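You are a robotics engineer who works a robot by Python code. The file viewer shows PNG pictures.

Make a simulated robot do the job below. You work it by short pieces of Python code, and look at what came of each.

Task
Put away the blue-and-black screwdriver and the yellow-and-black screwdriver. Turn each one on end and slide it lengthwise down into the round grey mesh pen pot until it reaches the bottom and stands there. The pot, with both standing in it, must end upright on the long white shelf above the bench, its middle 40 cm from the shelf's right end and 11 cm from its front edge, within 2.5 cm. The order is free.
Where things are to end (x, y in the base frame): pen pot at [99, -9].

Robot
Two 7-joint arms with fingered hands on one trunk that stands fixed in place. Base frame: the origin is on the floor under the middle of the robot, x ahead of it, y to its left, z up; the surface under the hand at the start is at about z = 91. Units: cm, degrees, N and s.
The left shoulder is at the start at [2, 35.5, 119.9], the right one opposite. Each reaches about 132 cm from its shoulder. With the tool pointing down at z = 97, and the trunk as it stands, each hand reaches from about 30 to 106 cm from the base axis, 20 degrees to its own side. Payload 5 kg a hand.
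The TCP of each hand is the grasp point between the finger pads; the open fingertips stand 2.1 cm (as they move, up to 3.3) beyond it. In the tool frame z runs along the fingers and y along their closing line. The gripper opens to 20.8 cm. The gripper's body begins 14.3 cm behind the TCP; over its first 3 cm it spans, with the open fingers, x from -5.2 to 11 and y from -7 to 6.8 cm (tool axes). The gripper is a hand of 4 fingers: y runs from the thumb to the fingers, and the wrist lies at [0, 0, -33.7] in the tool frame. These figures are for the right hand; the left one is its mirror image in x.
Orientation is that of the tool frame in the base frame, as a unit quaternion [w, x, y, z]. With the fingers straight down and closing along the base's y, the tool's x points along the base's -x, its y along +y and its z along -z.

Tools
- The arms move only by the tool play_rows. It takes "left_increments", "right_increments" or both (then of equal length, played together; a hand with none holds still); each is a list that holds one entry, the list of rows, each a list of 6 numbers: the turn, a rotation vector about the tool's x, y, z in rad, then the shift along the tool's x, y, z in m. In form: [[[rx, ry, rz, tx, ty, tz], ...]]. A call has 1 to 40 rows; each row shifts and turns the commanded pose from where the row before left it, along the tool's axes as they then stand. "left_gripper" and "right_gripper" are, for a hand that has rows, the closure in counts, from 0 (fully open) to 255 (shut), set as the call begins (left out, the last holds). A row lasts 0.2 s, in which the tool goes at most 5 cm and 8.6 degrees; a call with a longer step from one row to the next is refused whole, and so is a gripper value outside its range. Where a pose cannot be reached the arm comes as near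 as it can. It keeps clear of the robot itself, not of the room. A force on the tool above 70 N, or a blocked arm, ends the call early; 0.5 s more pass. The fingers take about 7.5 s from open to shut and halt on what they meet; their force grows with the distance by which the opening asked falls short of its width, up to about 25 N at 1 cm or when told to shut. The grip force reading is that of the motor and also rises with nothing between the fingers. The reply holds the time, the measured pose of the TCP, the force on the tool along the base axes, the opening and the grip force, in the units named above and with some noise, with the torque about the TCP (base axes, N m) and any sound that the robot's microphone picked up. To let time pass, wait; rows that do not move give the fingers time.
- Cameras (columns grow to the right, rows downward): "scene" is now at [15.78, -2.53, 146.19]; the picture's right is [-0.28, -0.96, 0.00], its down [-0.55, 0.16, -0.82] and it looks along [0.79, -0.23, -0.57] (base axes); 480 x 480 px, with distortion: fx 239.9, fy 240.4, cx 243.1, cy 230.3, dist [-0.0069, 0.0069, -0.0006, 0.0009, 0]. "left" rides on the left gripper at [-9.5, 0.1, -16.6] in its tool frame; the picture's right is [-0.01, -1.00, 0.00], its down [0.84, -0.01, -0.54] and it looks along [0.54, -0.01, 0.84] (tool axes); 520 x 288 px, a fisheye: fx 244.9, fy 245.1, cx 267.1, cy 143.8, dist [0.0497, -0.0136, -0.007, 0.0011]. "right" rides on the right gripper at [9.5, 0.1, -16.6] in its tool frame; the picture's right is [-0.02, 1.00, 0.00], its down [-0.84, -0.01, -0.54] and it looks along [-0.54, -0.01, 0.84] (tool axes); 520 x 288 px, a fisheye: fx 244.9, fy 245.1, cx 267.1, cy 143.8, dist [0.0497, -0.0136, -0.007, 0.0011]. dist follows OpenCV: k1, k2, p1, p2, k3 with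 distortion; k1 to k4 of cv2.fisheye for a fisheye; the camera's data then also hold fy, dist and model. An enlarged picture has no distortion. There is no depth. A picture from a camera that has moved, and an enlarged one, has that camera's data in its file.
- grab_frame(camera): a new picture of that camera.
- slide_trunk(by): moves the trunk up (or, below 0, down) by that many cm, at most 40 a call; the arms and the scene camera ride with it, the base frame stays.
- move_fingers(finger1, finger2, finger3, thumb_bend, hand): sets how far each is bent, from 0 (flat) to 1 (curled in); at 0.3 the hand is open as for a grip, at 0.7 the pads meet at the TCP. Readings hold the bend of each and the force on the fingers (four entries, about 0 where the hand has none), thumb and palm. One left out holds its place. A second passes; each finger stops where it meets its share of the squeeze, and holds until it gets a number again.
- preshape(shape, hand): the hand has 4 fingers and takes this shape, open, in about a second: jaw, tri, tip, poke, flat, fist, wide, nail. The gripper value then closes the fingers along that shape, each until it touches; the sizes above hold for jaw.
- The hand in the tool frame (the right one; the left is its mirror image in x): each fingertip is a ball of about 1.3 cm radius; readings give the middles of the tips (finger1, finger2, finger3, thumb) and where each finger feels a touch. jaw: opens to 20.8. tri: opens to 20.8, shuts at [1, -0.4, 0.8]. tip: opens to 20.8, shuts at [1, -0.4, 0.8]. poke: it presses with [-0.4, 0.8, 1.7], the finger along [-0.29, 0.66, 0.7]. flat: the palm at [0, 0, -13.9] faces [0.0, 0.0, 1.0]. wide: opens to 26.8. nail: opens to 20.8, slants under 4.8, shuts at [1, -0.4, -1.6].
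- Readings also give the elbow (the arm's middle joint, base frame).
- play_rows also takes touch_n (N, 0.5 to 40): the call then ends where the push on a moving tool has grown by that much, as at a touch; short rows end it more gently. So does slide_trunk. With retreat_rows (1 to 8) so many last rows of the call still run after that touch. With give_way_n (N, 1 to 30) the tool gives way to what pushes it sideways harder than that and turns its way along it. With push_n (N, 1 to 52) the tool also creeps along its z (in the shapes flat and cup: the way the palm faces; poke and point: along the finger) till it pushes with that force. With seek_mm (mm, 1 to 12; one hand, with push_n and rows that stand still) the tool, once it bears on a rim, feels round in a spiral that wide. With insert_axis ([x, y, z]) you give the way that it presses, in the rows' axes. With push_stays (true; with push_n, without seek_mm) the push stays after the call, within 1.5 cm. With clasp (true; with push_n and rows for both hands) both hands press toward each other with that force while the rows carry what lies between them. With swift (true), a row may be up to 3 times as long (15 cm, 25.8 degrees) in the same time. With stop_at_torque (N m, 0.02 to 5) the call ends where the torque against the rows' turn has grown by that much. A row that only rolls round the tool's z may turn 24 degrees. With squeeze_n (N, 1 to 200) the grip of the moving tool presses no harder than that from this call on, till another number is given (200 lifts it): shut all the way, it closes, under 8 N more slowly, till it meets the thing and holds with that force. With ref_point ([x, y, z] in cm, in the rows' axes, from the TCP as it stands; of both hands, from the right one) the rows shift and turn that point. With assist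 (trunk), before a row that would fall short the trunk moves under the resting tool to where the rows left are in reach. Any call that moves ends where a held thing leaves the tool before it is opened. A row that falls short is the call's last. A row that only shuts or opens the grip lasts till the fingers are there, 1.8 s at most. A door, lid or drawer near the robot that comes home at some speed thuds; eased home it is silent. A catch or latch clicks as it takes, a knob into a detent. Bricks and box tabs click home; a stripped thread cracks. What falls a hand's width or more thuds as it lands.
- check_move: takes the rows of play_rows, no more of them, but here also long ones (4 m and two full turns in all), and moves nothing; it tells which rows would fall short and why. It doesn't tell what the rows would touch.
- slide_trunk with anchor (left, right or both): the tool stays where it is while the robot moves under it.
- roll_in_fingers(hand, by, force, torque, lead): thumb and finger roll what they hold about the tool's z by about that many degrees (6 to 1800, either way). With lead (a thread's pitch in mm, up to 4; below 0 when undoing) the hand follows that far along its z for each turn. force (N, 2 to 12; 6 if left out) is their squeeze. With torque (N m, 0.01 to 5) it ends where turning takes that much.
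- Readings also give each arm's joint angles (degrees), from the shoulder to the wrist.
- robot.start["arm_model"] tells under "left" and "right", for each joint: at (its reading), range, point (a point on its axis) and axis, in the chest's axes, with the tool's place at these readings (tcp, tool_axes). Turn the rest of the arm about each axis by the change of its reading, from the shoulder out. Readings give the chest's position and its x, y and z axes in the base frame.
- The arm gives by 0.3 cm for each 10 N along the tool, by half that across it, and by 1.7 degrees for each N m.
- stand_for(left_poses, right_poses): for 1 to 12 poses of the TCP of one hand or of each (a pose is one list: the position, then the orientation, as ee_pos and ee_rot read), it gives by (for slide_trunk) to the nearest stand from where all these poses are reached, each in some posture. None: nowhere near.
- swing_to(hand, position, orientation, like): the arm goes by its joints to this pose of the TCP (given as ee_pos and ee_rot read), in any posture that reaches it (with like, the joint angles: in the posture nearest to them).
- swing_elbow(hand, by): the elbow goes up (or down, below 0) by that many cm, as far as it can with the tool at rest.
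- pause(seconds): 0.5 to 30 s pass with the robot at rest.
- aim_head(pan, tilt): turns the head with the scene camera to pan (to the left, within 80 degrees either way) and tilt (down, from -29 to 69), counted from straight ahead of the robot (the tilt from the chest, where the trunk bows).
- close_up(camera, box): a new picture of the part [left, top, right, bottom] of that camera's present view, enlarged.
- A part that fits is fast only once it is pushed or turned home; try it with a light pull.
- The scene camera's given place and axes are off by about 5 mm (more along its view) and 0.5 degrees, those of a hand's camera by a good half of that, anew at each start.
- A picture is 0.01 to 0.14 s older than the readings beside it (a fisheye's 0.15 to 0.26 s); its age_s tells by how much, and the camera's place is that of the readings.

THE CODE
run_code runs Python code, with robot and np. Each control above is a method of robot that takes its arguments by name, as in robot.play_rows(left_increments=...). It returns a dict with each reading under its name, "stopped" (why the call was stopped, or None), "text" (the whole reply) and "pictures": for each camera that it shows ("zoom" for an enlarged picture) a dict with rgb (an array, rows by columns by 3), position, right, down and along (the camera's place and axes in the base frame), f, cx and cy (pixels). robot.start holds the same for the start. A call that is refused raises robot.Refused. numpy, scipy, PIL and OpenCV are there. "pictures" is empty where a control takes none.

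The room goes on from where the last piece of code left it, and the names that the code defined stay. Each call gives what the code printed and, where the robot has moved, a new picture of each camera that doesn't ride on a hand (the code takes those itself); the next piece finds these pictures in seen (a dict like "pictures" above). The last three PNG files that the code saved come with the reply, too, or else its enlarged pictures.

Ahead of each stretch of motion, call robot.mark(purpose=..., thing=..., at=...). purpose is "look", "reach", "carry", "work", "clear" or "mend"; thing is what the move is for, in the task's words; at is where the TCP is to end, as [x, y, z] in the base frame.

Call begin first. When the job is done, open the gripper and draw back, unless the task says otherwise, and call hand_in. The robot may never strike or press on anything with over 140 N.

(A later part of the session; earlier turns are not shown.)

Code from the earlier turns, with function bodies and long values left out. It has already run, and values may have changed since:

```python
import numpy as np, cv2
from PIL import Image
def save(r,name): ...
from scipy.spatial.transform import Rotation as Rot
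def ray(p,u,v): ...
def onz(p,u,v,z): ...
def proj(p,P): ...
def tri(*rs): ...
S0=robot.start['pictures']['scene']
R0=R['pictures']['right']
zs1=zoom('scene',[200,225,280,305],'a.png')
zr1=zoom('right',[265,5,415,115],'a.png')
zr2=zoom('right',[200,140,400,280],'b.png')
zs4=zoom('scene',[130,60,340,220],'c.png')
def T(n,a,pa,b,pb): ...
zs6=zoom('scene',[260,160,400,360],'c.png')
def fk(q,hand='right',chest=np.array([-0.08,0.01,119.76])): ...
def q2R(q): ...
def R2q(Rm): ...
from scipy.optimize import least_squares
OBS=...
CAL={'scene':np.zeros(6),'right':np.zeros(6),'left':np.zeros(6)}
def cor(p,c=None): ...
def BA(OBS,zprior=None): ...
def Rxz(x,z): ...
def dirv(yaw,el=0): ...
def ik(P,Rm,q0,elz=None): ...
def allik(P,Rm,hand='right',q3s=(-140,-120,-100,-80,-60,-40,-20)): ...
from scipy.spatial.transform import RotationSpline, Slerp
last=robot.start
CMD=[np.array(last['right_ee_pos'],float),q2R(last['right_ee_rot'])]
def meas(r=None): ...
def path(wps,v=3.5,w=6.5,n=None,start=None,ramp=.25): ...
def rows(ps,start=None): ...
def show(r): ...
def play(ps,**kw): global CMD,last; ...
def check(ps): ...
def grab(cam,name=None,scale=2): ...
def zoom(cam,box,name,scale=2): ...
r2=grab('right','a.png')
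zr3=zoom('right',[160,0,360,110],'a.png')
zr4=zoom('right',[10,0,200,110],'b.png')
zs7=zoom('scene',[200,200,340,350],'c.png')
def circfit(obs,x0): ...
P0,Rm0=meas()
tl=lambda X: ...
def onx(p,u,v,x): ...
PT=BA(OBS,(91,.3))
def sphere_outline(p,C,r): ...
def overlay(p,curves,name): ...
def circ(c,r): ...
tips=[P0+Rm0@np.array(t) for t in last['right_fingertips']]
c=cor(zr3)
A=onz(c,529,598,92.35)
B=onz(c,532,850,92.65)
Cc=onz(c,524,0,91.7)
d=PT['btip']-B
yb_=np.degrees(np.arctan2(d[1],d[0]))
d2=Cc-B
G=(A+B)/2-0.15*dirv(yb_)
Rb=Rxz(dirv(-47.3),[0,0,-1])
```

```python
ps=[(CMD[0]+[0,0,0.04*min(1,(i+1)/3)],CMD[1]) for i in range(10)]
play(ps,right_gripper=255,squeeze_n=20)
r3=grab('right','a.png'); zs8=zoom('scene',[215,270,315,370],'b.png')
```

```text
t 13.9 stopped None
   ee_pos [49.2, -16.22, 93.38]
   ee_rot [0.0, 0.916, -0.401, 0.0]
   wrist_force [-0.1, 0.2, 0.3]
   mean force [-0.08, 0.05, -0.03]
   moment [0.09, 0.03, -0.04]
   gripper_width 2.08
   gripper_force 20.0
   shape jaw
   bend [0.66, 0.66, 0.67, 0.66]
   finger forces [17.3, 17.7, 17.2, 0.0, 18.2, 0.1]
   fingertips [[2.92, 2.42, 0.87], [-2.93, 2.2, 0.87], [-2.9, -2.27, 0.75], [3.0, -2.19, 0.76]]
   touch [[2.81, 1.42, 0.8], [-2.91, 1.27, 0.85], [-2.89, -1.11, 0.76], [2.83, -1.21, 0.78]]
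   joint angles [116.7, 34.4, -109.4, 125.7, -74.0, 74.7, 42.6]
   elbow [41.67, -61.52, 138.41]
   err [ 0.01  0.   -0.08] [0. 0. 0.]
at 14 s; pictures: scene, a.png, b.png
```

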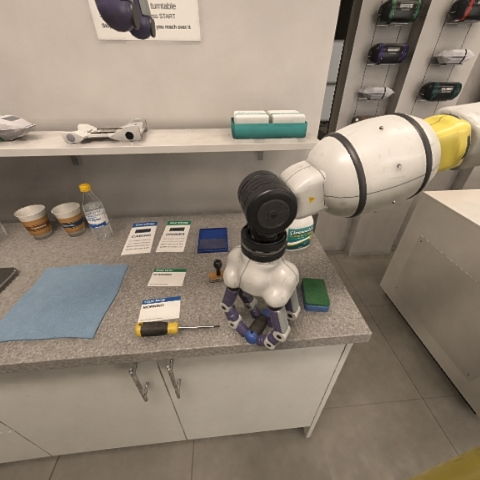

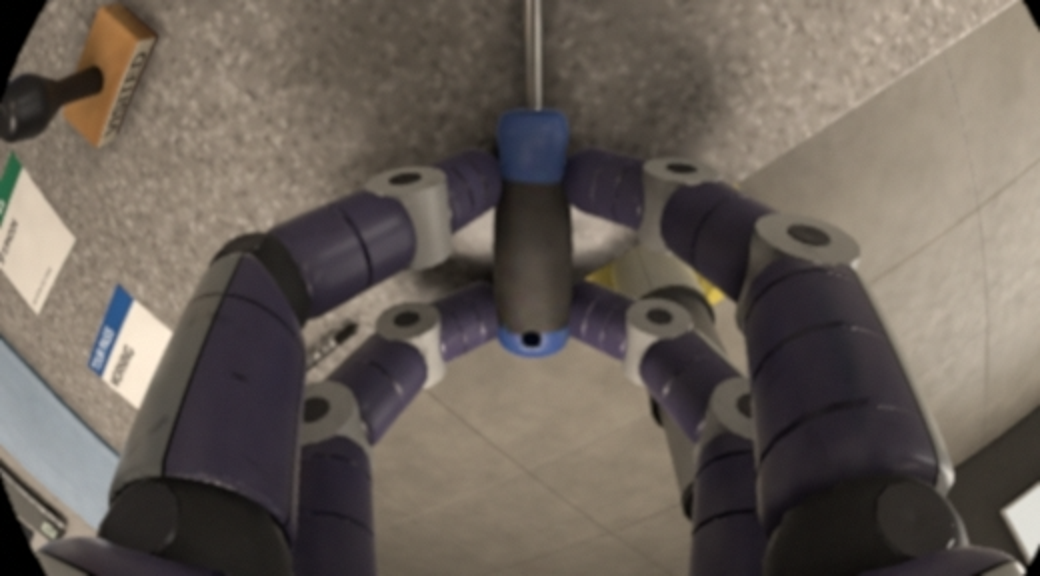

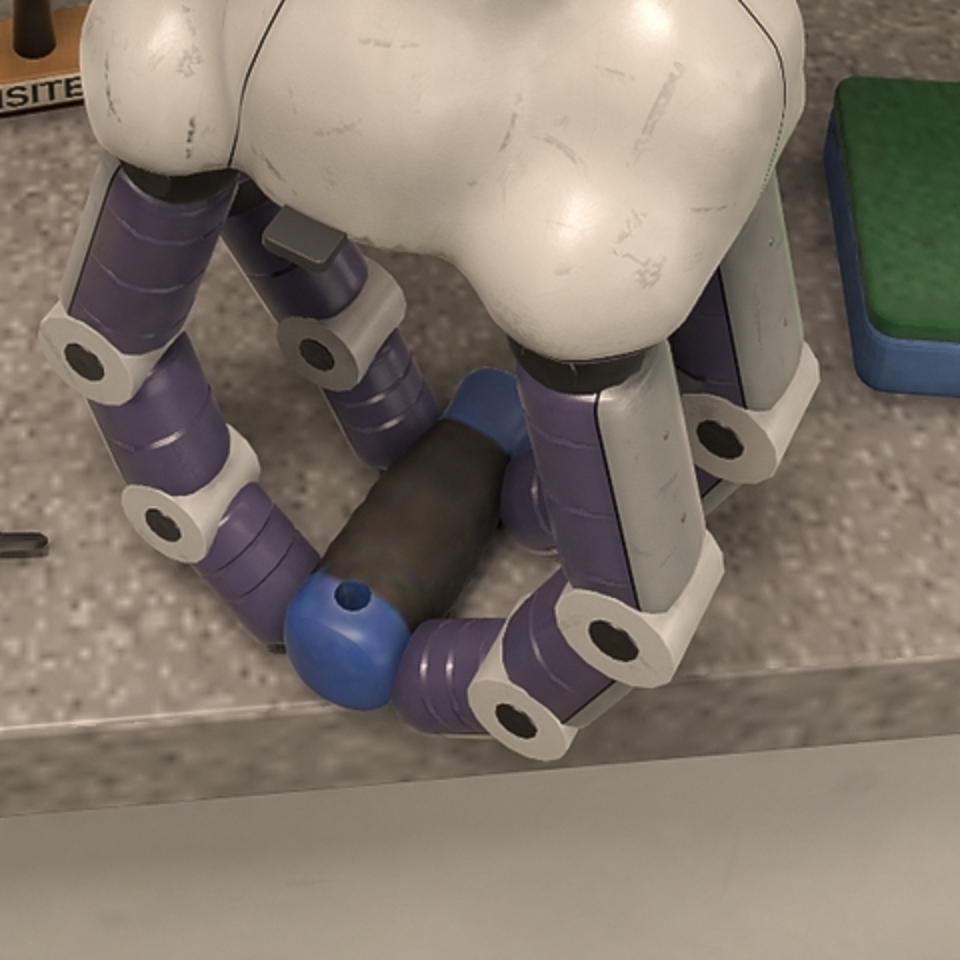

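```python
PT=BA(OBS,(91,.05))
top=circfit([(zr4,[(316,230),(330,140),(410,97),(500,120),(600,205),(680,315),(722,420),(741,530),(725,620),(630,667),(540,627),(450,548),(380,440),(332,330)]),(zs1,[(425,310),(585,209),(744,310),(585,413),(470,380),(700,380),(470,240),(700,240)])],[68.7,-20,100.6,4])
bot=circfit([(zr4,[(645,500),(665,420),(740,396),(820,450),(880,570),(868,660),(800,707),(740,688),(675,610)]),(zs1,[(430,570),(732,570),(581,674),(480,648),(690,643)])],[68.7,-20,91.8,4])
POT=np.r_[(top[:2]+bot[:2])/2,91.0]
P0,Rm0=meas(); TIP=tl(PT['btip']); print('tip in tool',TIP, 'shelf',PT['shelfc'])
zr5=zoom('right',[137,0,397,20],'a.png'); print(proj(cor(zr5),PT['btip']))
s=cor(zs6); r=cor(zr2)
print('bottle cap',tri(ray(s,355,155),ray(r,255,186)),'nozzle',tri(ray(s,291,105),ray(r,329,214)),'head back',tri(ray(s,410,105),ray(r,205,228)))
print('sponge',[onz(s,*q,93.8) for q in ((346,567),(453,572),(482,700),(361,694))])
def seg(a,b,r,n=6): return [(np.array(a,float)+(np.array(b,float)-a)*t,r) for t in np.linspace(0,1,n)]
def handS(w):
    yt=w/2+1.3; yd=5.0+(yt-2.3)*.8; yp=7.2+(yt-2.3)*.48; S={}
    for sx in (1,-1):
        for sy in (1,-1):
            x=2.9*sx; S[f'f{sx}{sy}']=seg([x,sy*yt,.9],[x,sy*yd,-2],1.45,4)+seg([x,sy*yd,-2],[x,sy*yp,-7],1.8,5)+seg([x,sy*yp,-7],[x,sy*5,-14],2.0,5)
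    S['palm']=[(np.array([x,y,z],float),2.8) for x in(-2.8,0,2.8) for y in (-4.5,-2,0,2,4.5) for z in (-16.6,-19.5)]
    S['cam']=[(np.array([x,y,z],float),2.2) for x in(7,9.5) for y in (-1.5,1.5) for z in (-16.5,-18.5)]
    S['wrist']=seg([0,0,-22],[0,0,-34],5,4)
    return S
def obst(pot=True):
    O={}
    O['bottle']=sum([seg([79.3+dx,-41.6+dy,91],[79.3+dx,-41.6+dy,h],3.2,8) for dx,dy,h in((0,0,106),(.3,2.6,102),(-.3,-2.6,102))],[])+seg([78.3,-41,106],[78.3,-41,116],2)+seg([77.3,-36,117],[78.5,-44,117],1.8)+seg([77.4,-36.8,116],[77.3,-36,111],.8)
    O['sponge']=[(np.array([x,y,92.3]),1.7) for x in np.linspace(50,59,7) for y in np.linspace(-38.5,-32,5)]
    O['stamp']=seg([69.3,-10.5,92],[69.3,-10.5,97.6],1.4)+[(np.array([x,y,91.8]),1.1) for x in (68.5,70.3) for y in np.linspace(-12.8,-8.2,5)]
    if pot: O['pot']=[(np.r_[POT[:2],z]+4*dirv(a),.2) for a in range(0,360,12) for z in (92,94,96,98,99.3,100.5)]
    return O
def clear(ps,w,extra=None,O=None):
    O=O or obst(); S=handS(w)
    if extra: S.update(extra)
    res={}
    for i,(p,Rm) in enumerate(ps):
        for hn,l in S.items():
            C=np.array([a for a,_ in l])@Rm.T+p; r=np.array([b for _,b in l])
            D={on:(np.linalg.norm(C[:,None]-np.array([a for a,_ in o])[None],axis=2)-r[:,None]-np.array([b for _,b in o])[None]).min() for on,o in O.items()}
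            D['table']=(C[:,2]-r-91).min()
            n=(C[:,:2]-PT['shelfc'][:2])@dirv(-11)[:2]; u=(C[:,:2]-PT['shelfc'][:2])@dirv(79)[:2]
            D['shelf']=(np.sqrt(np.minimum(n,0)**2+np.minimum(u,0)**2+np.maximum(np.abs(C[:,2]-126.1)-1.1,0)**2)-r).min()
            for on,d in D.items():
                if on not in res or d<res[on][0]: res[on]=(round(float(d),1),hn,i)
    print(res)
def sdpose(tip,leandir,lean,phi):
    ax=TIP-np.array([0,0,.8]); ax/=np.linalg.norm(ax)
    Rt=Rxz(ax,[0,0,1]); Rw=Rxz(-dirv(leandir,90-lean),dirv(phi)); Rm=Rw@Rt.T
    return np.array(tip)-Rm@TIP,Rm
SD={'sd':seg(TIP,[6,0,1.1],.3,12)+seg([5,0,1],[-3,0,.7],1.6)}
LD=-10
w1=(CMD[0]+[0.5,-0.3,7],CMD[1])
w3=sdpose(POT+[0,0,12.5],LD,6,50)
Rmid=Slerp([0,1],Rot.from_matrix([CMD[1],w3[1]]))
w2=(np.array([60,-19,118.]),Rmid(.62).as_matrix())
ps=path([w1,w2,w3]); check(ps); clear(ps[3:],2.1,SD)
for p,Rm in ps[::2]: print(p,p+Rm@TIP,p-33.7*Rm[:,2])
w4=sdpose(POT-1.1*dirv(LD)+[0,0,.3],LD,20,50); print(w3[0],w4[0])
clear(path([w4],start=w3),2.1); clear([w4],5)
```

```text
cost 20.219921302438102 zt 90.99595982160464 +- 0.049122073815050876
scene [ 0.45  0.05 -0.05  0.14  0.17  0.24]
right [ 0.14  0.06  0.02 -0.04  0.07 -0.37]
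left [-0.03 -0.2  -0.05 -0.13 -0.    0.13]
circle [ 69.2  -19.86 100.33   4.02] res [ 0.14  0.18  0.03 -0.02 -0.11 -0.08 -0.12 -0.06  0.06  0.06 -0.05  0.03  0.    0.12 -0.13 -0.13  0.08  0.12 -0.01  0.07 -0.23  0.04]
circle [ 69.17 -19.86  91.55   4.1 ] res [ 0.03  0.06 -0.04 -0.12 -0.01 -0.15 -0.04  0.11  0.05 -0.18  0.08  0.06  0.03  0.13]
tip in tool [15.94  0.01  2.06] shelf [ 80.87 -46.34 126.96]
[[513.18  46.18]]
bottle cap (array([ 77.03, -40.64, 112.96]), [0.14, 0.14]) nozzle (array([ 77.53, -35.74, 116.85]), [0.09, 0.09]) head back (array([ 77.5 , -44.13, 115.95]), [0.11, 0.11])
sponge [array([ 59.85, -33.8 ,  93.8 ]), array([ 57.63, -39.95,  93.8 ]), array([ 48.73, -36.24,  93.8 ]), array([ 50.93, -30.05,  93.8 ])]
28 every row is in reach
right fingertips at the last pose, as now bent (base frame): [[68.5, -18.7, 116.7], [69.6, -18.6, 122.4], [72.9, -21.4, 122.0], [72.0, -21.7, 116.2]]
{'bottle': (4.3, 'f1-1', 24), 'sponge': (3.1, 'sd', 0), 'stamp': (9.4, 'sd', 24), 'pot': (2.5, 'sd', 18), 'table': (3.7, 'sd', 0), 'shelf': (9.9, 'f-1-1', 24)}
[ 49.2  -16.23  93.7 ] [ 60.01 -27.95  91.64] [ 49.2  -16.23 127.4 ]
[ 49.3  -16.3   95.63] [ 60.11 -28.02  93.57] [ 49.3  -16.3  129.33]
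[ 49.57 -16.46  99.48] [ 60.38 -28.18  97.43] [ 49.57 -16.46 133.18]
[ 50.71 -16.9  105.14] [ 60.95 -28.98 102.38] [ 50.81 -18.79 138.79]
[ 52.4  -17.36 109.71] [ 60.86 -30.1  104.72] [ 52.26 -24.86 142.56]
[ 53.94 -17.73 112.53] [ 60.54 -30.46 105.29] [ 52.78 -30.58 143.67]
[ 55.51 -18.07 114.69] [ 60.31 -30.16 105.25] [ 52.62 -35.76 143.23]
[ 57.23 -18.43 116.42] [ 60.36 -29.25 104.95] [ 51.97 -40.22 141.58]
[ 59.27 -18.85 117.72] [ 60.99 -27.81 104.49] [ 51.14 -43.84 138.82]
[ 61.89 -19.37 118.52] [ 62.51 -25.99 103.89] [ 50.53 -46.45 135.04]
[ 64.82 -19.88 119.09] [ 64.51 -23.91 103.53] [ 49.94 -47.64 131.05]
[ 67.48 -20.31 119.4 ] [ 66.6  -21.97 103.43] [ 49.48 -47.61 127.57]
[ 69.29 -20.6  119.49] [ 68.21 -20.63 103.46] [ 49.25 -47.08 125.22]
[ 70.21 -20.75 119.51] [ 69.07 -19.95 103.49] [ 49.17 -46.67 124.04]
[ 70.33 -20.76 119.51] [ 73.04 -21.25 106.52]
{'bottle': (2.4, 'f-1-1', 4), 'sponge': (5.3, 'cam', 5), 'stamp': (8.2, 'f11', 5), 'pot': (1.1, 'f1-1', 5), 'table': (8.0, 'cam', 5), 'shelf': (9.9, 'f-1-1', 0)}
{'bottle': (2.0, 'f-1-1', 0), 'sponge': (5.3, 'cam', 0), 'stamp': (7.7, 'f11', 0), 'pot': (1.7, 'f1-1', 0), 'table': (8.0, 'cam', 0), 'shelf': (16.2, 'f-1-1', 0)}
at 14 s; pictures: scene, a.png
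```

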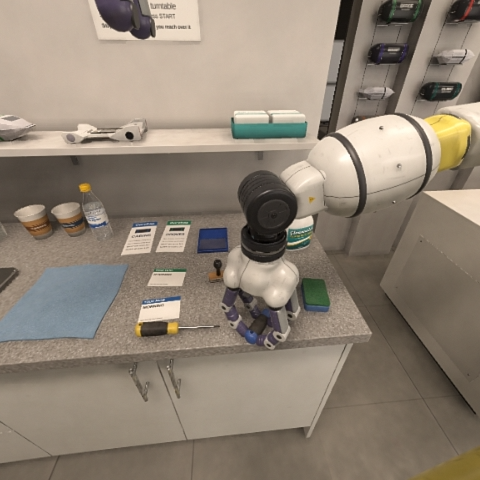

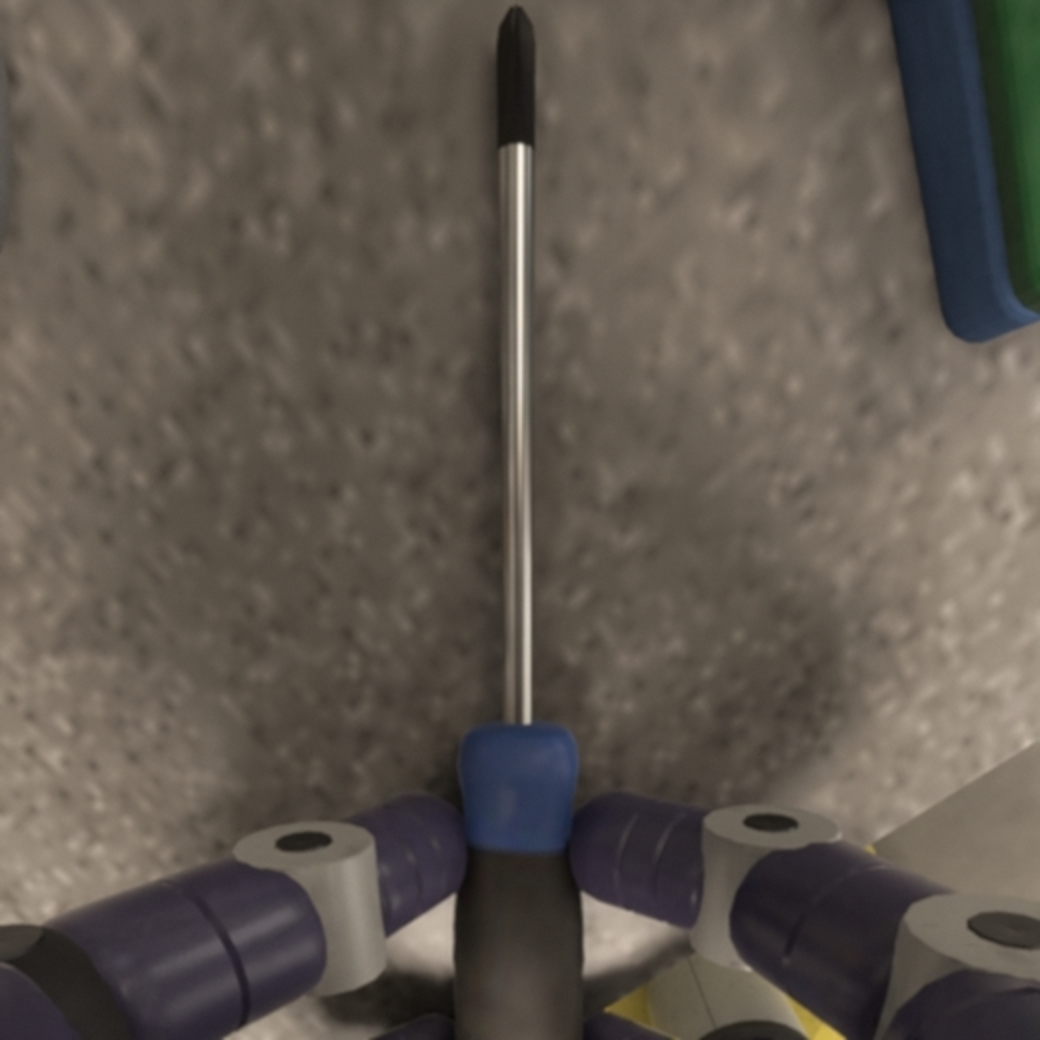

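```python
def obst(pot=True):
    O={}
    O['bottle']=sum([seg([77.2+dx,-41+dy,91],[77.2+dx,-41+dy,h],3.0,8) for dx,dy,h in((0,0,106),(0,2.2,102),(0,-2.2,102))],[])+seg([77,-40.7,106],[77,-40.7,116],2)+seg([77.4,-36,117],[77.5,-44,117],1.7)+seg([77.4,-36.8,116],[77.3,-36,111],.8)
    a=np.array([59,-34.3,92.3]);b=np.array([57.2,-39,92.3]);c_=np.array([51.5,-31.2,92.3])
    O['sponge']=[(a+(b-a)*s+(c_-a)*t,1.7) for s in np.linspace(0,1,5) for t in np.linspace(0,1,7)]
    O['stamp']=seg([69.5,-10.5,92],[69.5,-10.5,97.4],1.4)+[(np.array([x,y,91.8]),1.1) for x in (68.5,70.3) for y in np.linspace(-12.8,-8.2,5)]
    if pot: O['pot']=[(np.r_[POT[:2],z]+4*dirv(a),.2) for a in range(0,360,12) for z in (92,94,96,98,99.3,100.4)]
    return O
LD=-12;PH=40
POT=np.array([69.1,-19.9,91.])
w1=(CMD[0]+[0.5,-0.3,7],CMD[1])
w3=sdpose(POT+[0,0,12.5],LD,6,PH)
Rmid=Slerp([0,1],Rot.from_matrix([CMD[1],w3[1]]))
w2=(np.array([60,-19,118.]),Rmid(.62).as_matrix())
ps=path([w1,w2,w3]); check(ps); clear(ps[3:],2.1,SD)
w4=sdpose(POT-1.1*dirv(LD)+[0,0,.3],LD,20,PH)
clear(path([w4],start=w3),2.1); clear([w4],5)
r=robot.check_move(right_increments=[rows(ps+path([w4],start=w3))]); print(r['text'])
if 'every row is in reach' in r['text']:
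    robot.mark(purpose='carry',thing='blue-and-black screwdriver',at=[float(v) for v in w4[0]])
    play(ps)
    zr6=zoom('right',[137,0,397,20],'a.png'); zs9=zoom('scene',[190,150,330,290],'b.png')
```

```text
29 every row is in reach
right fingertips at the last pose, as now bent (base frame): [[68.8, -18.5, 116.7], [69.8, -18.5, 122.4], [72.7, -21.9, 122.0], [71.7, -22.0, 116.2]]
{'bottle': (6.1, 'f1-1', 24), 'sponge': (4.8, 'sd', 0), 'stamp': (9.5, 'sd', 25), 'pot': (2.6, 'sd', 19), 'table': (3.6, 'sd', 0), 'shelf': (10.8, 'f-1-1', 25)}
{'bottle': (3.3, 'f-1-1', 4), 'sponge': (5.8, 'cam', 5), 'stamp': (8.1, 'f11', 5), 'pot': (1.3, 'f1-1', 5), 'table': (8.7, 'cam', 5), 'shelf': (10.8, 'f-1-1', 0)}
{'bottle': (2.8, 'f-1-1', 0), 'sponge': (5.8, 'cam', 0), 'stamp': (7.5, 'f11', 0), 'pot': (1.8, 'f1-1', 0), 'table': (8.7, 'cam', 0), 'shelf': (16.6, 'f-1-1', 0)}
every row is in reach
right fingertips at the last pose, as now bent (base frame): [[70.8, -19.0, 104.2], [73.2, -19.2, 109.5], [75.9, -22.5, 108.3], [73.6, -22.4, 102.9]]
t 20.2 stopped None
   ee_pos [70.24, -20.9, 119.43]
   ee_rot [0.603, -0.234, 0.719, 0.254]
   wrist_force [0.5, -0.4, -0.7]
   moment [0.03, 0.0, 0.03]
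   gripper_width 2.05
   gripper_force 20.4
   shape jaw
   bend [0.66, 0.67, 0.67, 0.66]
   finger forces [18.5, 17.9, 17.0, 0.0, 19.1, 0.0]
   fingertips [[2.92, 2.42, 0.87], [-2.93, 2.2, 0.87], [-2.9, -2.27, 0.75], [3.0, -2.19, 0.76]]
   touch [[2.84, 1.45, 0.94], [-2.96, 1.3, 0.76], [-2.93, -1.2, 0.72], [2.76, -1.22, 0.67]]
   joint angles [91.1, 72.5, -84.6, 136.0, -146.4, 26.0, 157.0]
   elbow [20.6, -83.11, 120.48]
   err [ 0.11 -0.14 -0.09] [-0.01  0.1   0.18]
at 20 s; pictures: scene, a.png, b.png
```

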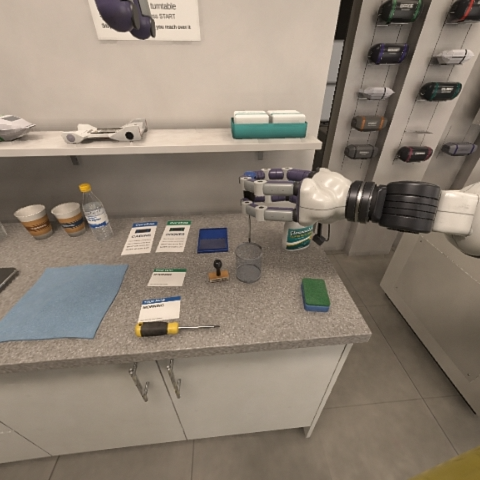

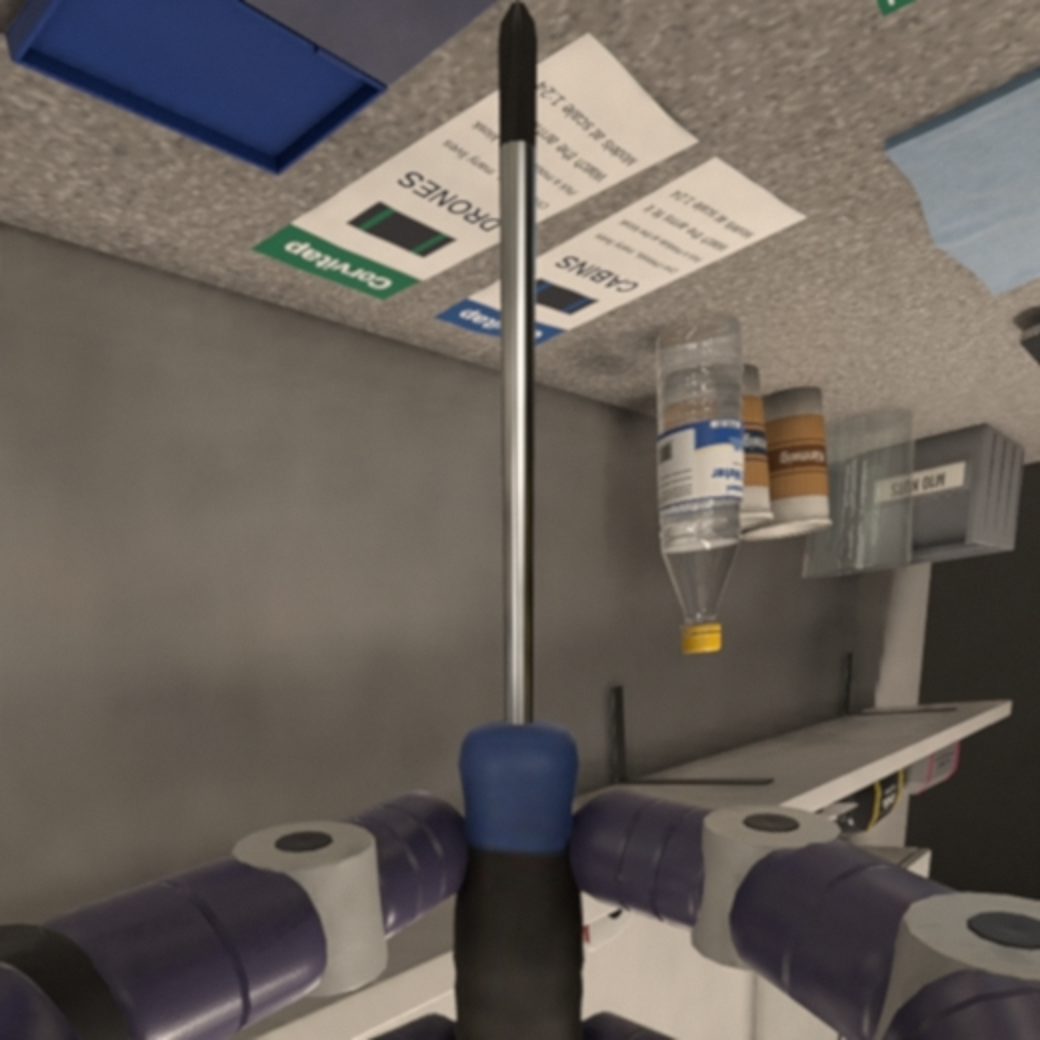

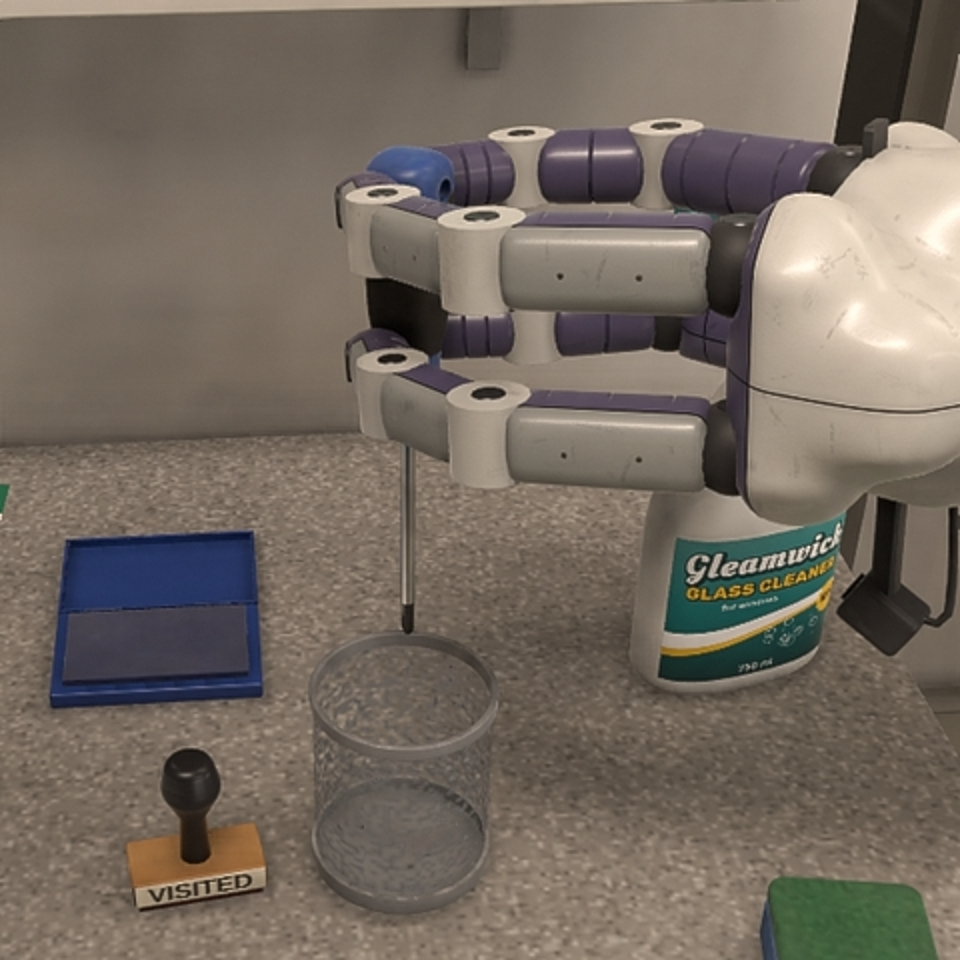

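```python
P0,Rm0=meas()
X,e=tri(ray(cor(zr6),518,2),ray(cor(zs9),408,633)); print('tip',X,e,tl(X))
OBS['cdr'].append((zr6,(252,248)))
OBS['tiph']=[(zr6,(518,2)),(zs9,(408,633))]
OBS['padBR']=[(zs4,(443,880)),(zr2,(551,186)),(zr6,(15,63)),(zs9,(254,532))]
OBS['padBL']=[(zr2,(673,185)),(zr6,(279,174)),(zs9,(66,538))]
OBS['c2BR'].append((r3,(74,241)));OBS['cTR'].append((r3,(118,283)))
PT=BA(OBS,(91,.05))
print(PT['tiph'],tl(PT['tiph']),PT['btip'],PT['ytip'],PT['yhole'],PT['shelfc'])
TOPO=[(zr4,[(316,230),(330,140),(410,97),(500,120),(600,205),(680,315),(722,420),(741,530),(725,620),(630,667),(540,627),(450,548),(380,440),(332,330)]),(zs1,[(425,310),(585,209),(744,310),(585,413),(470,380),(700,380),(470,240),(700,240)])]
top=circfit(TOPO,[68.7,-20,100.6,4])
S0=dict(S0);S0['cam']='scene';R0=dict(R0);R0['cam']='right'
print('cab floor corner',onz(S0,381,287,0),onz(S0,479,412,0))
allik(*w4,q3s=(-120,-100,-80,-60,-45,-30))
overlay(zs9,[circ(top[:3],4.1),circ(np.r_[top[:2],91],4.15)],'a.png')
```

```text
tip [ 68.91 -20.1  103.21] [0.19, 0.19] [16.19  0.12  1.85]
cost 90.10256638332444 zt 91.06722865568008 +- 0.042334037634798524
scene [ 0.41  0.33 -0.35  0.    0.21  0.42]
right [ 0.5  -0.16 -0.1   0.24  0.19  0.23]
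left [-0.06 -0.07  0.08  0.02 -0.08  0.49]
[ 68.5  -20.16 103.71] [15.77  0.38  1.43] [ 59.71 -28.04  91.61] [52.32 -7.51 91.52] [56.28 11.07 94.07] [ 80.22 -45.95 127.14]
circle [ 68.27 -19.93 100.85   3.88] res [ 0.04  0.09 -0.03 -0.06 -0.12 -0.06 -0.08 -0.01  0.1   0.03 -0.12 -0.08 -0.11  0.    0.05  0.07  0.05  0.08  0.06 -0.02 -0.01  0.14]
cab floor corner [ 111.03 -144.53    0.  ] [  28.57 -131.22    0.  ]
   [ 112.   68. -120.  129.] el [ 23. -82. 126.] A [-165.   14. -175.] -- B [ 15. -14.   5.] ok
   [  94.   70. -100.  129.] el [ 22. -82. 121.] A [-145.   17.  161.] ok B [ 35. -17. -19.] ok
   [ 77.  70. -80. 129.] el [ 22. -82. 116.] A [-134.   22.  147.] ok B [ 46. -22. -33.] ok
   [ 59.  68. -60. 129.] el [ 22. -82. 110.] A [-126.   27.  136.] ok B [ 54. -27. -44.] ok
   [ 47.  64. -45. 129.] el [ 22. -80. 105.] A [-122.   33.  128.] ok B [ 58. -33. -52.] ok
   [ 35.  57. -30. 129.] el [ 21. -77.  98.] A [-119.   41.  120.] ok B [ 61. -41. -60.] ok
at 20 s; pictures: a.png
```

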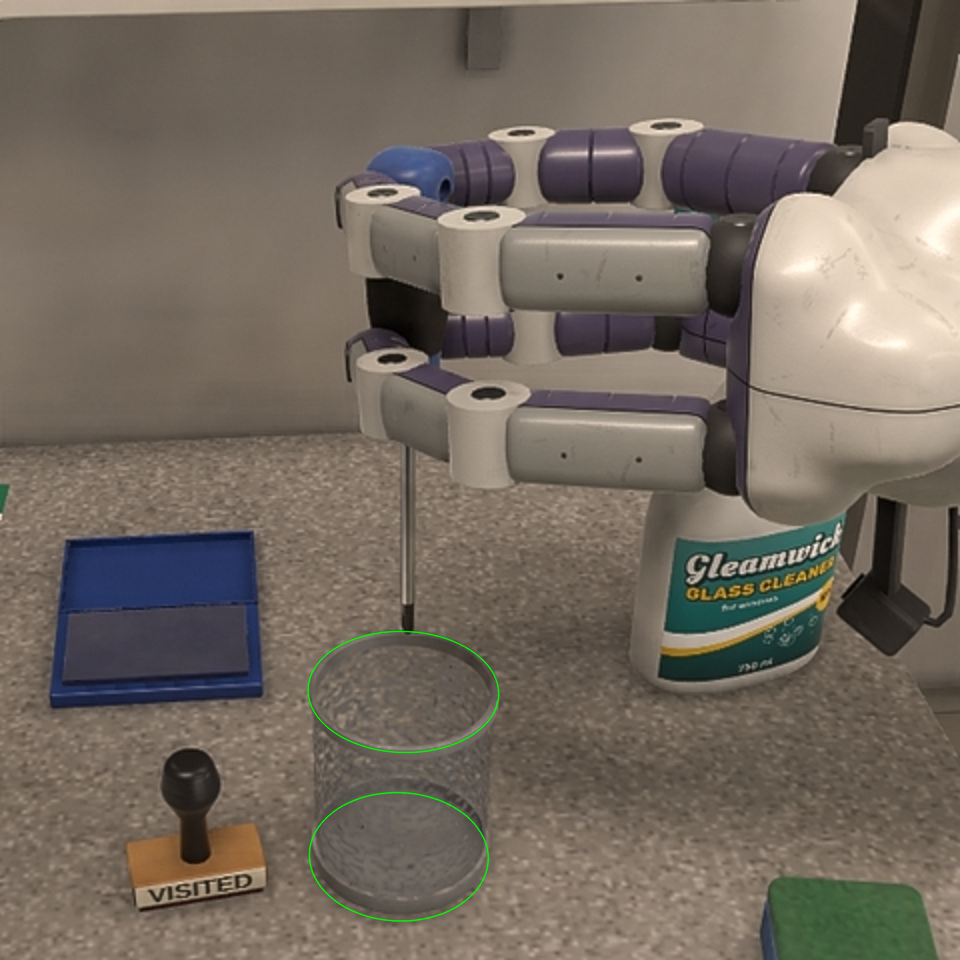

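```python
BOTO=[(zr4,[(645,500),(665,420),(740,396),(820,450),(880,570),(868,660),(800,707),(740,688),(675,610)]),(zs1,[(430,570),(732,570),(581,674),(480,648),(690,643)])]
BASEO=[(zs1,[(581,698),(500,680),(665,680)])]
FIX=[(zs7,(273,682),tips[2]),(zs7,(507,793),tips[1]),(zs7,(354,570),tips[3])]
TOPO2=TOPO+[(zr1,[(186,803),(331,803),(265,734),(250,870)])]; BOTO2=BOTO+[(zr1,[(172,750),(245,688)])]
def key(p): return (p['cam'],)+tuple(np.round(p['position'],0))
def BA2(OBS):
    names=list(OBS); X0=[tri(*[ray(p,*uv) for p,uv in OBS[n]])[0] for n in names]
    cams=['scene','right','left']; sig={'scene':[.3,.3,.3,.3,.3,.5],'right':[.18]*3+[.17,.17,.28],'left':[.18]*3+[.17,.17,.28]}
    ks=sorted({key(p) for n in names for p,_ in OBS[n] if p['cam']!='scene'}); nk=len(ks)
    def f(x):
        C={c:x[6*i:6*i+6] for i,c in enumerate(cams)}; K={k:x[18+6*i:24+6*i] for i,k in enumerate(ks)}; o=18+6*nk
        pt=x[o:o+6]; X=x[o+6:].reshape(-1,3); r=[]; cache={}
        def cc(p):
            if id(p) not in cache: cache[id(p)]=cor(p,C[p['cam']]+K.get(key(p),0))
            return cache[id(p)]
        for c in cams: r+=list(C[c]/np.array(sig[c]))
        for k in ks: r+=list(K[k]/(np.array([.2]*3+[.08]*3) if k[3]<160 else np.array([.06]*6)))
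        for n,P in zip(names,X):
            for p,uv in OBS[n]:
                o_,d=ray(cc(p),*uv); v=P-o_; r+=list(np.cross(v/np.linalg.norm(v),d)/0.0012)
            if n[0]=='c': r.append((P[2]-91.03)/0.03)
        for p,uv,P in FIX:
            o_,d=ray(cc(p),*uv); r+=list(np.cross(P-o_,d)/0.15)
        for ob,z,rad in ((TOPO2,pt[2],pt[3]),(BOTO2,pt[4],pt[5]),(BASEO,91.0,pt[5]+.13)):
            r+=[(np.linalg.norm(onz(cc(p),*uv,z)[:2]-pt[:2])-rad)/0.07 for p,l in ob for uv in l]
        return np.array(r)
    s=least_squares(f,np.r_[np.zeros(18+6*nk),69,-20,100.5,4,91.8,4,np.ravel(X0)],loss='soft_l1')
    o=18+6*nk; cov=np.linalg.inv(s.jac.T@s.jac)
    print('cost',s.cost,'pot',s.x[o:o+6],np.diag(cov)[o:o+6]**.5)
    for i,c in enumerate(cams): CAL[c]=s.x[6*i:6*i+6]; print(c,CAL[c])
    for i,k in enumerate(ks): print(k,s.x[18+6*i:24+6*i])
    return dict(zip(names,s.x[o+6:].reshape(-1,3))),s.x[o:o+6]
PT,pf=BA2(OBS)
print(PT['tiph'],tl(PT['tiph']),PT['btip'],PT['ytip'],PT['yhole'],PT['shelfc'])
overlay(zs9,[circ(pf[:3],4.1),circ(np.r_[pf[:2],91],4.15)],'a.png')
```

```text
cost 32.041263949124776 pot [ 68.94 -19.85 100.43   3.98  91.73   4.03] [0.1  0.08 0.06 0.02 0.07 0.03]
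scene [ 0.6   0.   -0.1   0.16  0.37  0.54]
right [ 0.14  0.04 -0.02  0.08  0.09 -0.06]
left [ 0.   -0.19 -0.03 -0.07 -0.05  0.21]
('left', np.float64(55.0), np.float64(9.0), np.float64(166.0)) [ 0.   -0.01 -0.   -0.01 -0.01  0.01]
('right', np.float64(39.0), np.float64(-28.0), np.float64(172.0)) [ 0.03  0.01 -0.02  0.   -0.01 -0.  ]
('right', np.float64(55.0), np.float64(-24.0), np.float64(118.0)) [-0.02 -0.35  0.19  0.    0.   -0.06]
('right', np.float64(56.0), np.float64(-32.0), np.float64(112.0)) [-0.12 -0.08  0.   -0.02  0.02  0.02]
('right', np.float64(56.0), np.float64(-23.0), np.float64(110.0)) [-0.07  0.19  0.02  0.03  0.01  0.03]
[ 68.83 -20.   103.41] [16.    0.26  1.83] [ 60.01 -27.87  91.48] [52.59 -7.28 91.43] [56.54 11.34 94.07] [ 80.85 -46.16 126.88]
at 20 s; pictures: a.png
```

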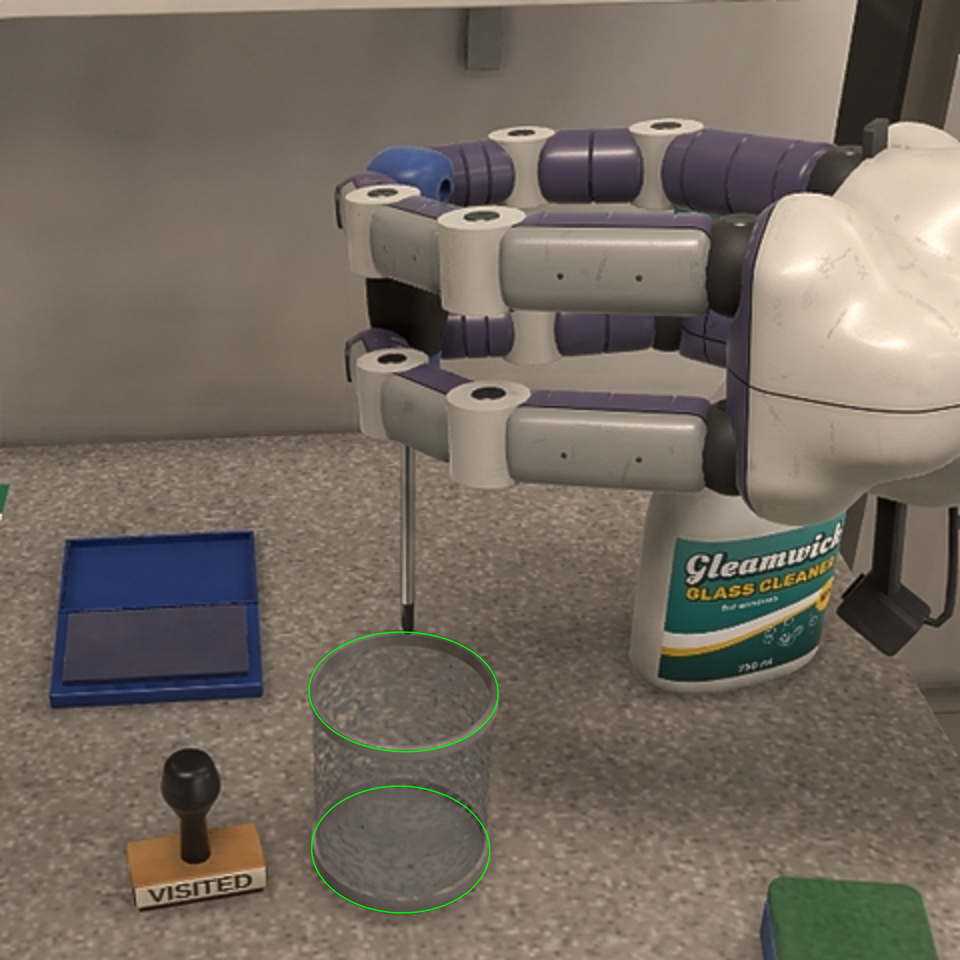

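```python
POT=np.array([pf[0],pf[1],91.]); TIP=np.array([16.0,0.15,1.85])
tb=POT-1.15*dirv(LD)
wa=sdpose(tb+[0,0,1.3],LD,17,PH); wb=sdpose(tb+[0,0,-0.3],LD,18.5,PH)
ps=path([wa],v=1.4,w=2.5); clear(ps,2.1)
play(ps)
play(path([wb],v=0.2,ramp=0),touch_n=2)
P0,Rm0=meas(); print('tip',P0+Rm0@TIP)
zr7=zoom('right',[137,0,397,20],'a.png'); zs10=zoom('scene',[200,190,300,290],'b.png')
```

```text
{'bottle': (4.1, 'f-1-1', 11), 'sponge': (6.2, 'cam', 11), 'stamp': (8.6, 'f11', 11), 'pot': (2.4, 'f1-1', 11), 'table': (9.2, 'cam', 11), 'shelf': (10.8, 'f-1-1', 0)}
t 23.1 stopped None
   ee_pos [71.82, -21.19, 107.78]
   ee_rot [0.545, -0.202, 0.759, 0.292]
   wrist_force [0.0, 0.7, -0.3]
   moment [-0.01, -0.02, 0.03]
   gripper_width 2.05
   gripper_force 20.6
   shape jaw
   bend [0.66, 0.67, 0.67, 0.66]
   finger forces [18.5, 17.8, 16.9, 0.0, 19.1, 0.0]
   fingertips [[2.92, 2.42, 0.87], [-2.93, 2.2, 0.87], [-2.9, -2.27, 0.75], [3.0, -2.19, 0.76]]
   touch [[2.8, 1.38, 0.92], [-2.94, 1.35, 0.75], [-2.96, -1.14, 0.74], [2.8, -1.19, 0.69]]
   joint angles [66.7, 70.5, -69.6, 132.0, -139.9, 24.0, 148.0]
   elbow [21.18, -82.43, 112.88]
   err [-0.01 -0.07 -0.04] [ 0.   -0.2  -0.26]
t 25.1 stopped stopped in row 8 (right hand): the force on the tool changed by as much as was asked; the commanded pose now lies on the row's line, as far along as the tool got
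   ee_pos [72.17, -21.09, 106.75]
   ee_rot [0.538, -0.199, 0.764, 0.296]
   wrist_force [0.1, -0.2, 0.5]
   moment [-0.02, 0.02, -0.02]
   gripper_width 2.07
   gripper_force 19.9
   shape jaw
   bend [0.66, 0.67, 0.67, 0.66]
   finger forces [20.0, 17.2, 16.7, 0.0, 20.1, 0.0]
   fingertips [[3.01, 2.29, 0.76], [-2.93, 2.2, 0.87], [-2.9, -2.27, 0.75], [3.0, -2.19, 0.76]]
   touch [[2.76, 1.46, 0.79], [-2.88, 1.31, 0.83], [-2.9, -1.17, 0.74], [2.78, -1.28, 0.75]]
   joint angles [66.1, 70.2, -69.7, 131.3, -139.2, 23.7, 147.5]
   elbow [21.23, -82.3, 112.71]
   err [-0.06  0.12  0.64] [-0.18 -0.53 -0.37]
tip [ 67.9  -19.52  91.3 ]
at 25 s; pictures: scene, a.png, b.png
```

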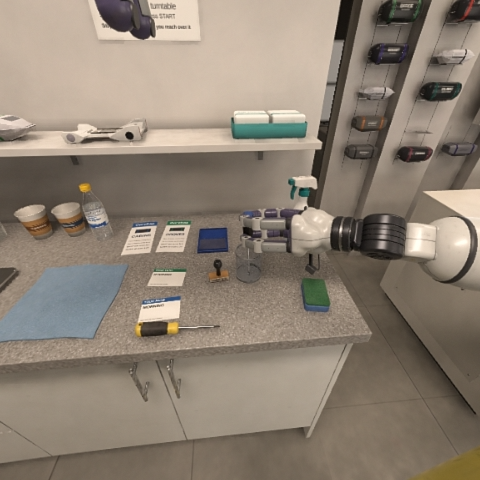

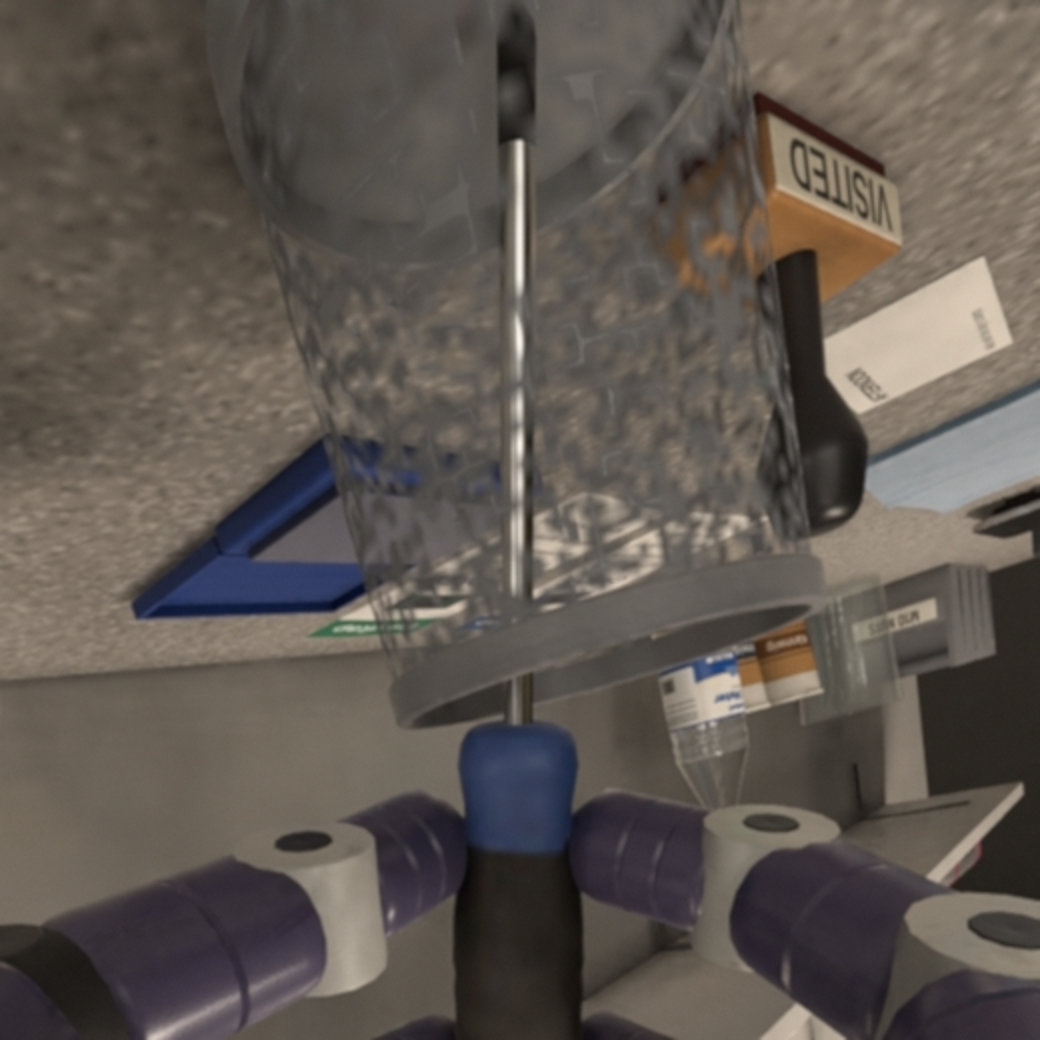

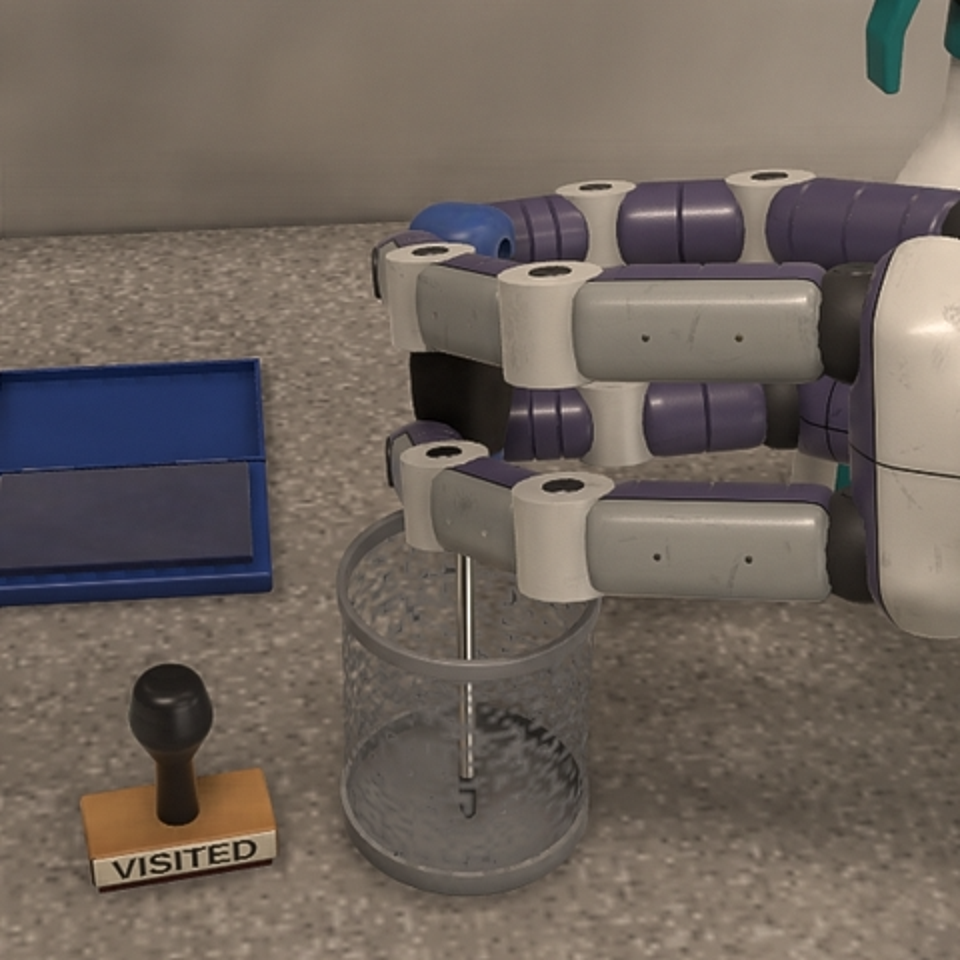

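```python
tb=POT-1.5*dirv(LD)+[0,0,0.33]
wc=sdpose(tb,LD,22.5,PH)
robot.mark(purpose='carry',thing='blue-and-black screwdriver',at=[float(v) for v in wc[0]])
ps=path([wc],v=.3,w=1.0); clear(ps,2.1); clear([wc],6.1)
play(ps)
zr8=zoom('right',[137,0,397,20],'a.png')
robot.mark(purpose='clear',thing='blue-and-black screwdriver',at=[float(v) for v in wc[0]])
play([wc]*8,right_gripper=178)
zr9=zoom('right',[137,0,397,20],'b.png'); zs11=zoom('scene',[200,190,300,290],'c.png')
```

```text
{'bottle': (3.3, 'f-1-1', 6), 'sponge': (5.4, 'cam', 0), 'stamp': (7.9, 'f11', 0), 'pot': (1.2, 'f1-1', 6), 'table': (8.4, 'cam', 0), 'shelf': (16.8, 'f-1-1', 4)}
{'bottle': (2.5, 'f-1-1', 0), 'sponge': (5.8, 'cam', 0), 'stamp': (7.3, 'f11', 0), 'pot': (2.1, 'f1-1', 0), 'table': (8.8, 'cam', 0), 'shelf': (16.7, 'f-1-1', 0)}
t 26.9 stopped None
   ee_pos [72.85, -21.6, 106.46]
   ee_rot [0.506, -0.19, 0.778, 0.32]
   wrist_force [-1.0, 0.2, 2.6]
   moment [0.01, 0.03, 0.0]
   gripper_width 2.07
   gripper_force 19.7
   shape jaw
   bend [0.66, 0.67, 0.67, 0.66]
   finger forces [20.4, 17.7, 16.4, 0.0, 19.7, 0.1]
   fingertips [[3.01, 2.29, 0.76], [-2.93, 2.2, 0.87], [-2.9, -2.27, 0.75], [3.0, -2.19, 0.76]]
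   touch [[2.77, 1.37, 0.85], [-2.8, 1.25, 0.77], [-2.9, -1.19, 0.67], [2.84, -1.16, 0.78]]
   joint angles [71.4, 70.2, -73.9, 128.5, -125.6, 22.0, 139.6]
   elbow [21.96, -82.07, 114.39]
   err [-0.09 -0.24  0.09] [0.2  0.12 0.42]
t 29.5 stopped None
   ee_pos [72.8, -21.56, 106.35]
   ee_rot [0.507, -0.191, 0.778, 0.319]
   wrist_force [0.0, 1.6, -0.4]
   mean force [-0.16, -0.15, 0.57]
   moment [0.0, 0.01, 0.02]
   gripper_width 6.29
   gripper_force 0.0
   shape jaw
   bend [0.58, 0.58, 0.58, 0.58]
   finger forces [0.1, 0.0, 0.0, 0.0, 0.0, 0.0]
   fingertips [[2.87, 4.48, 0.84], [-2.88, 4.45, 0.78], [-2.96, -4.38, 0.87], [2.95, -4.41, 0.74]]
   joint angles [71.2, 70.2, -73.9, 128.5, -125.8, 22.1, 139.6]
   elbow [21.66, -82.38, 113.83]
   err [-0.14 -0.2  -0.02] [ 0.08 -0.02  0.41]
at 30 s; pictures: scene, a.png, b.png, c.png
```

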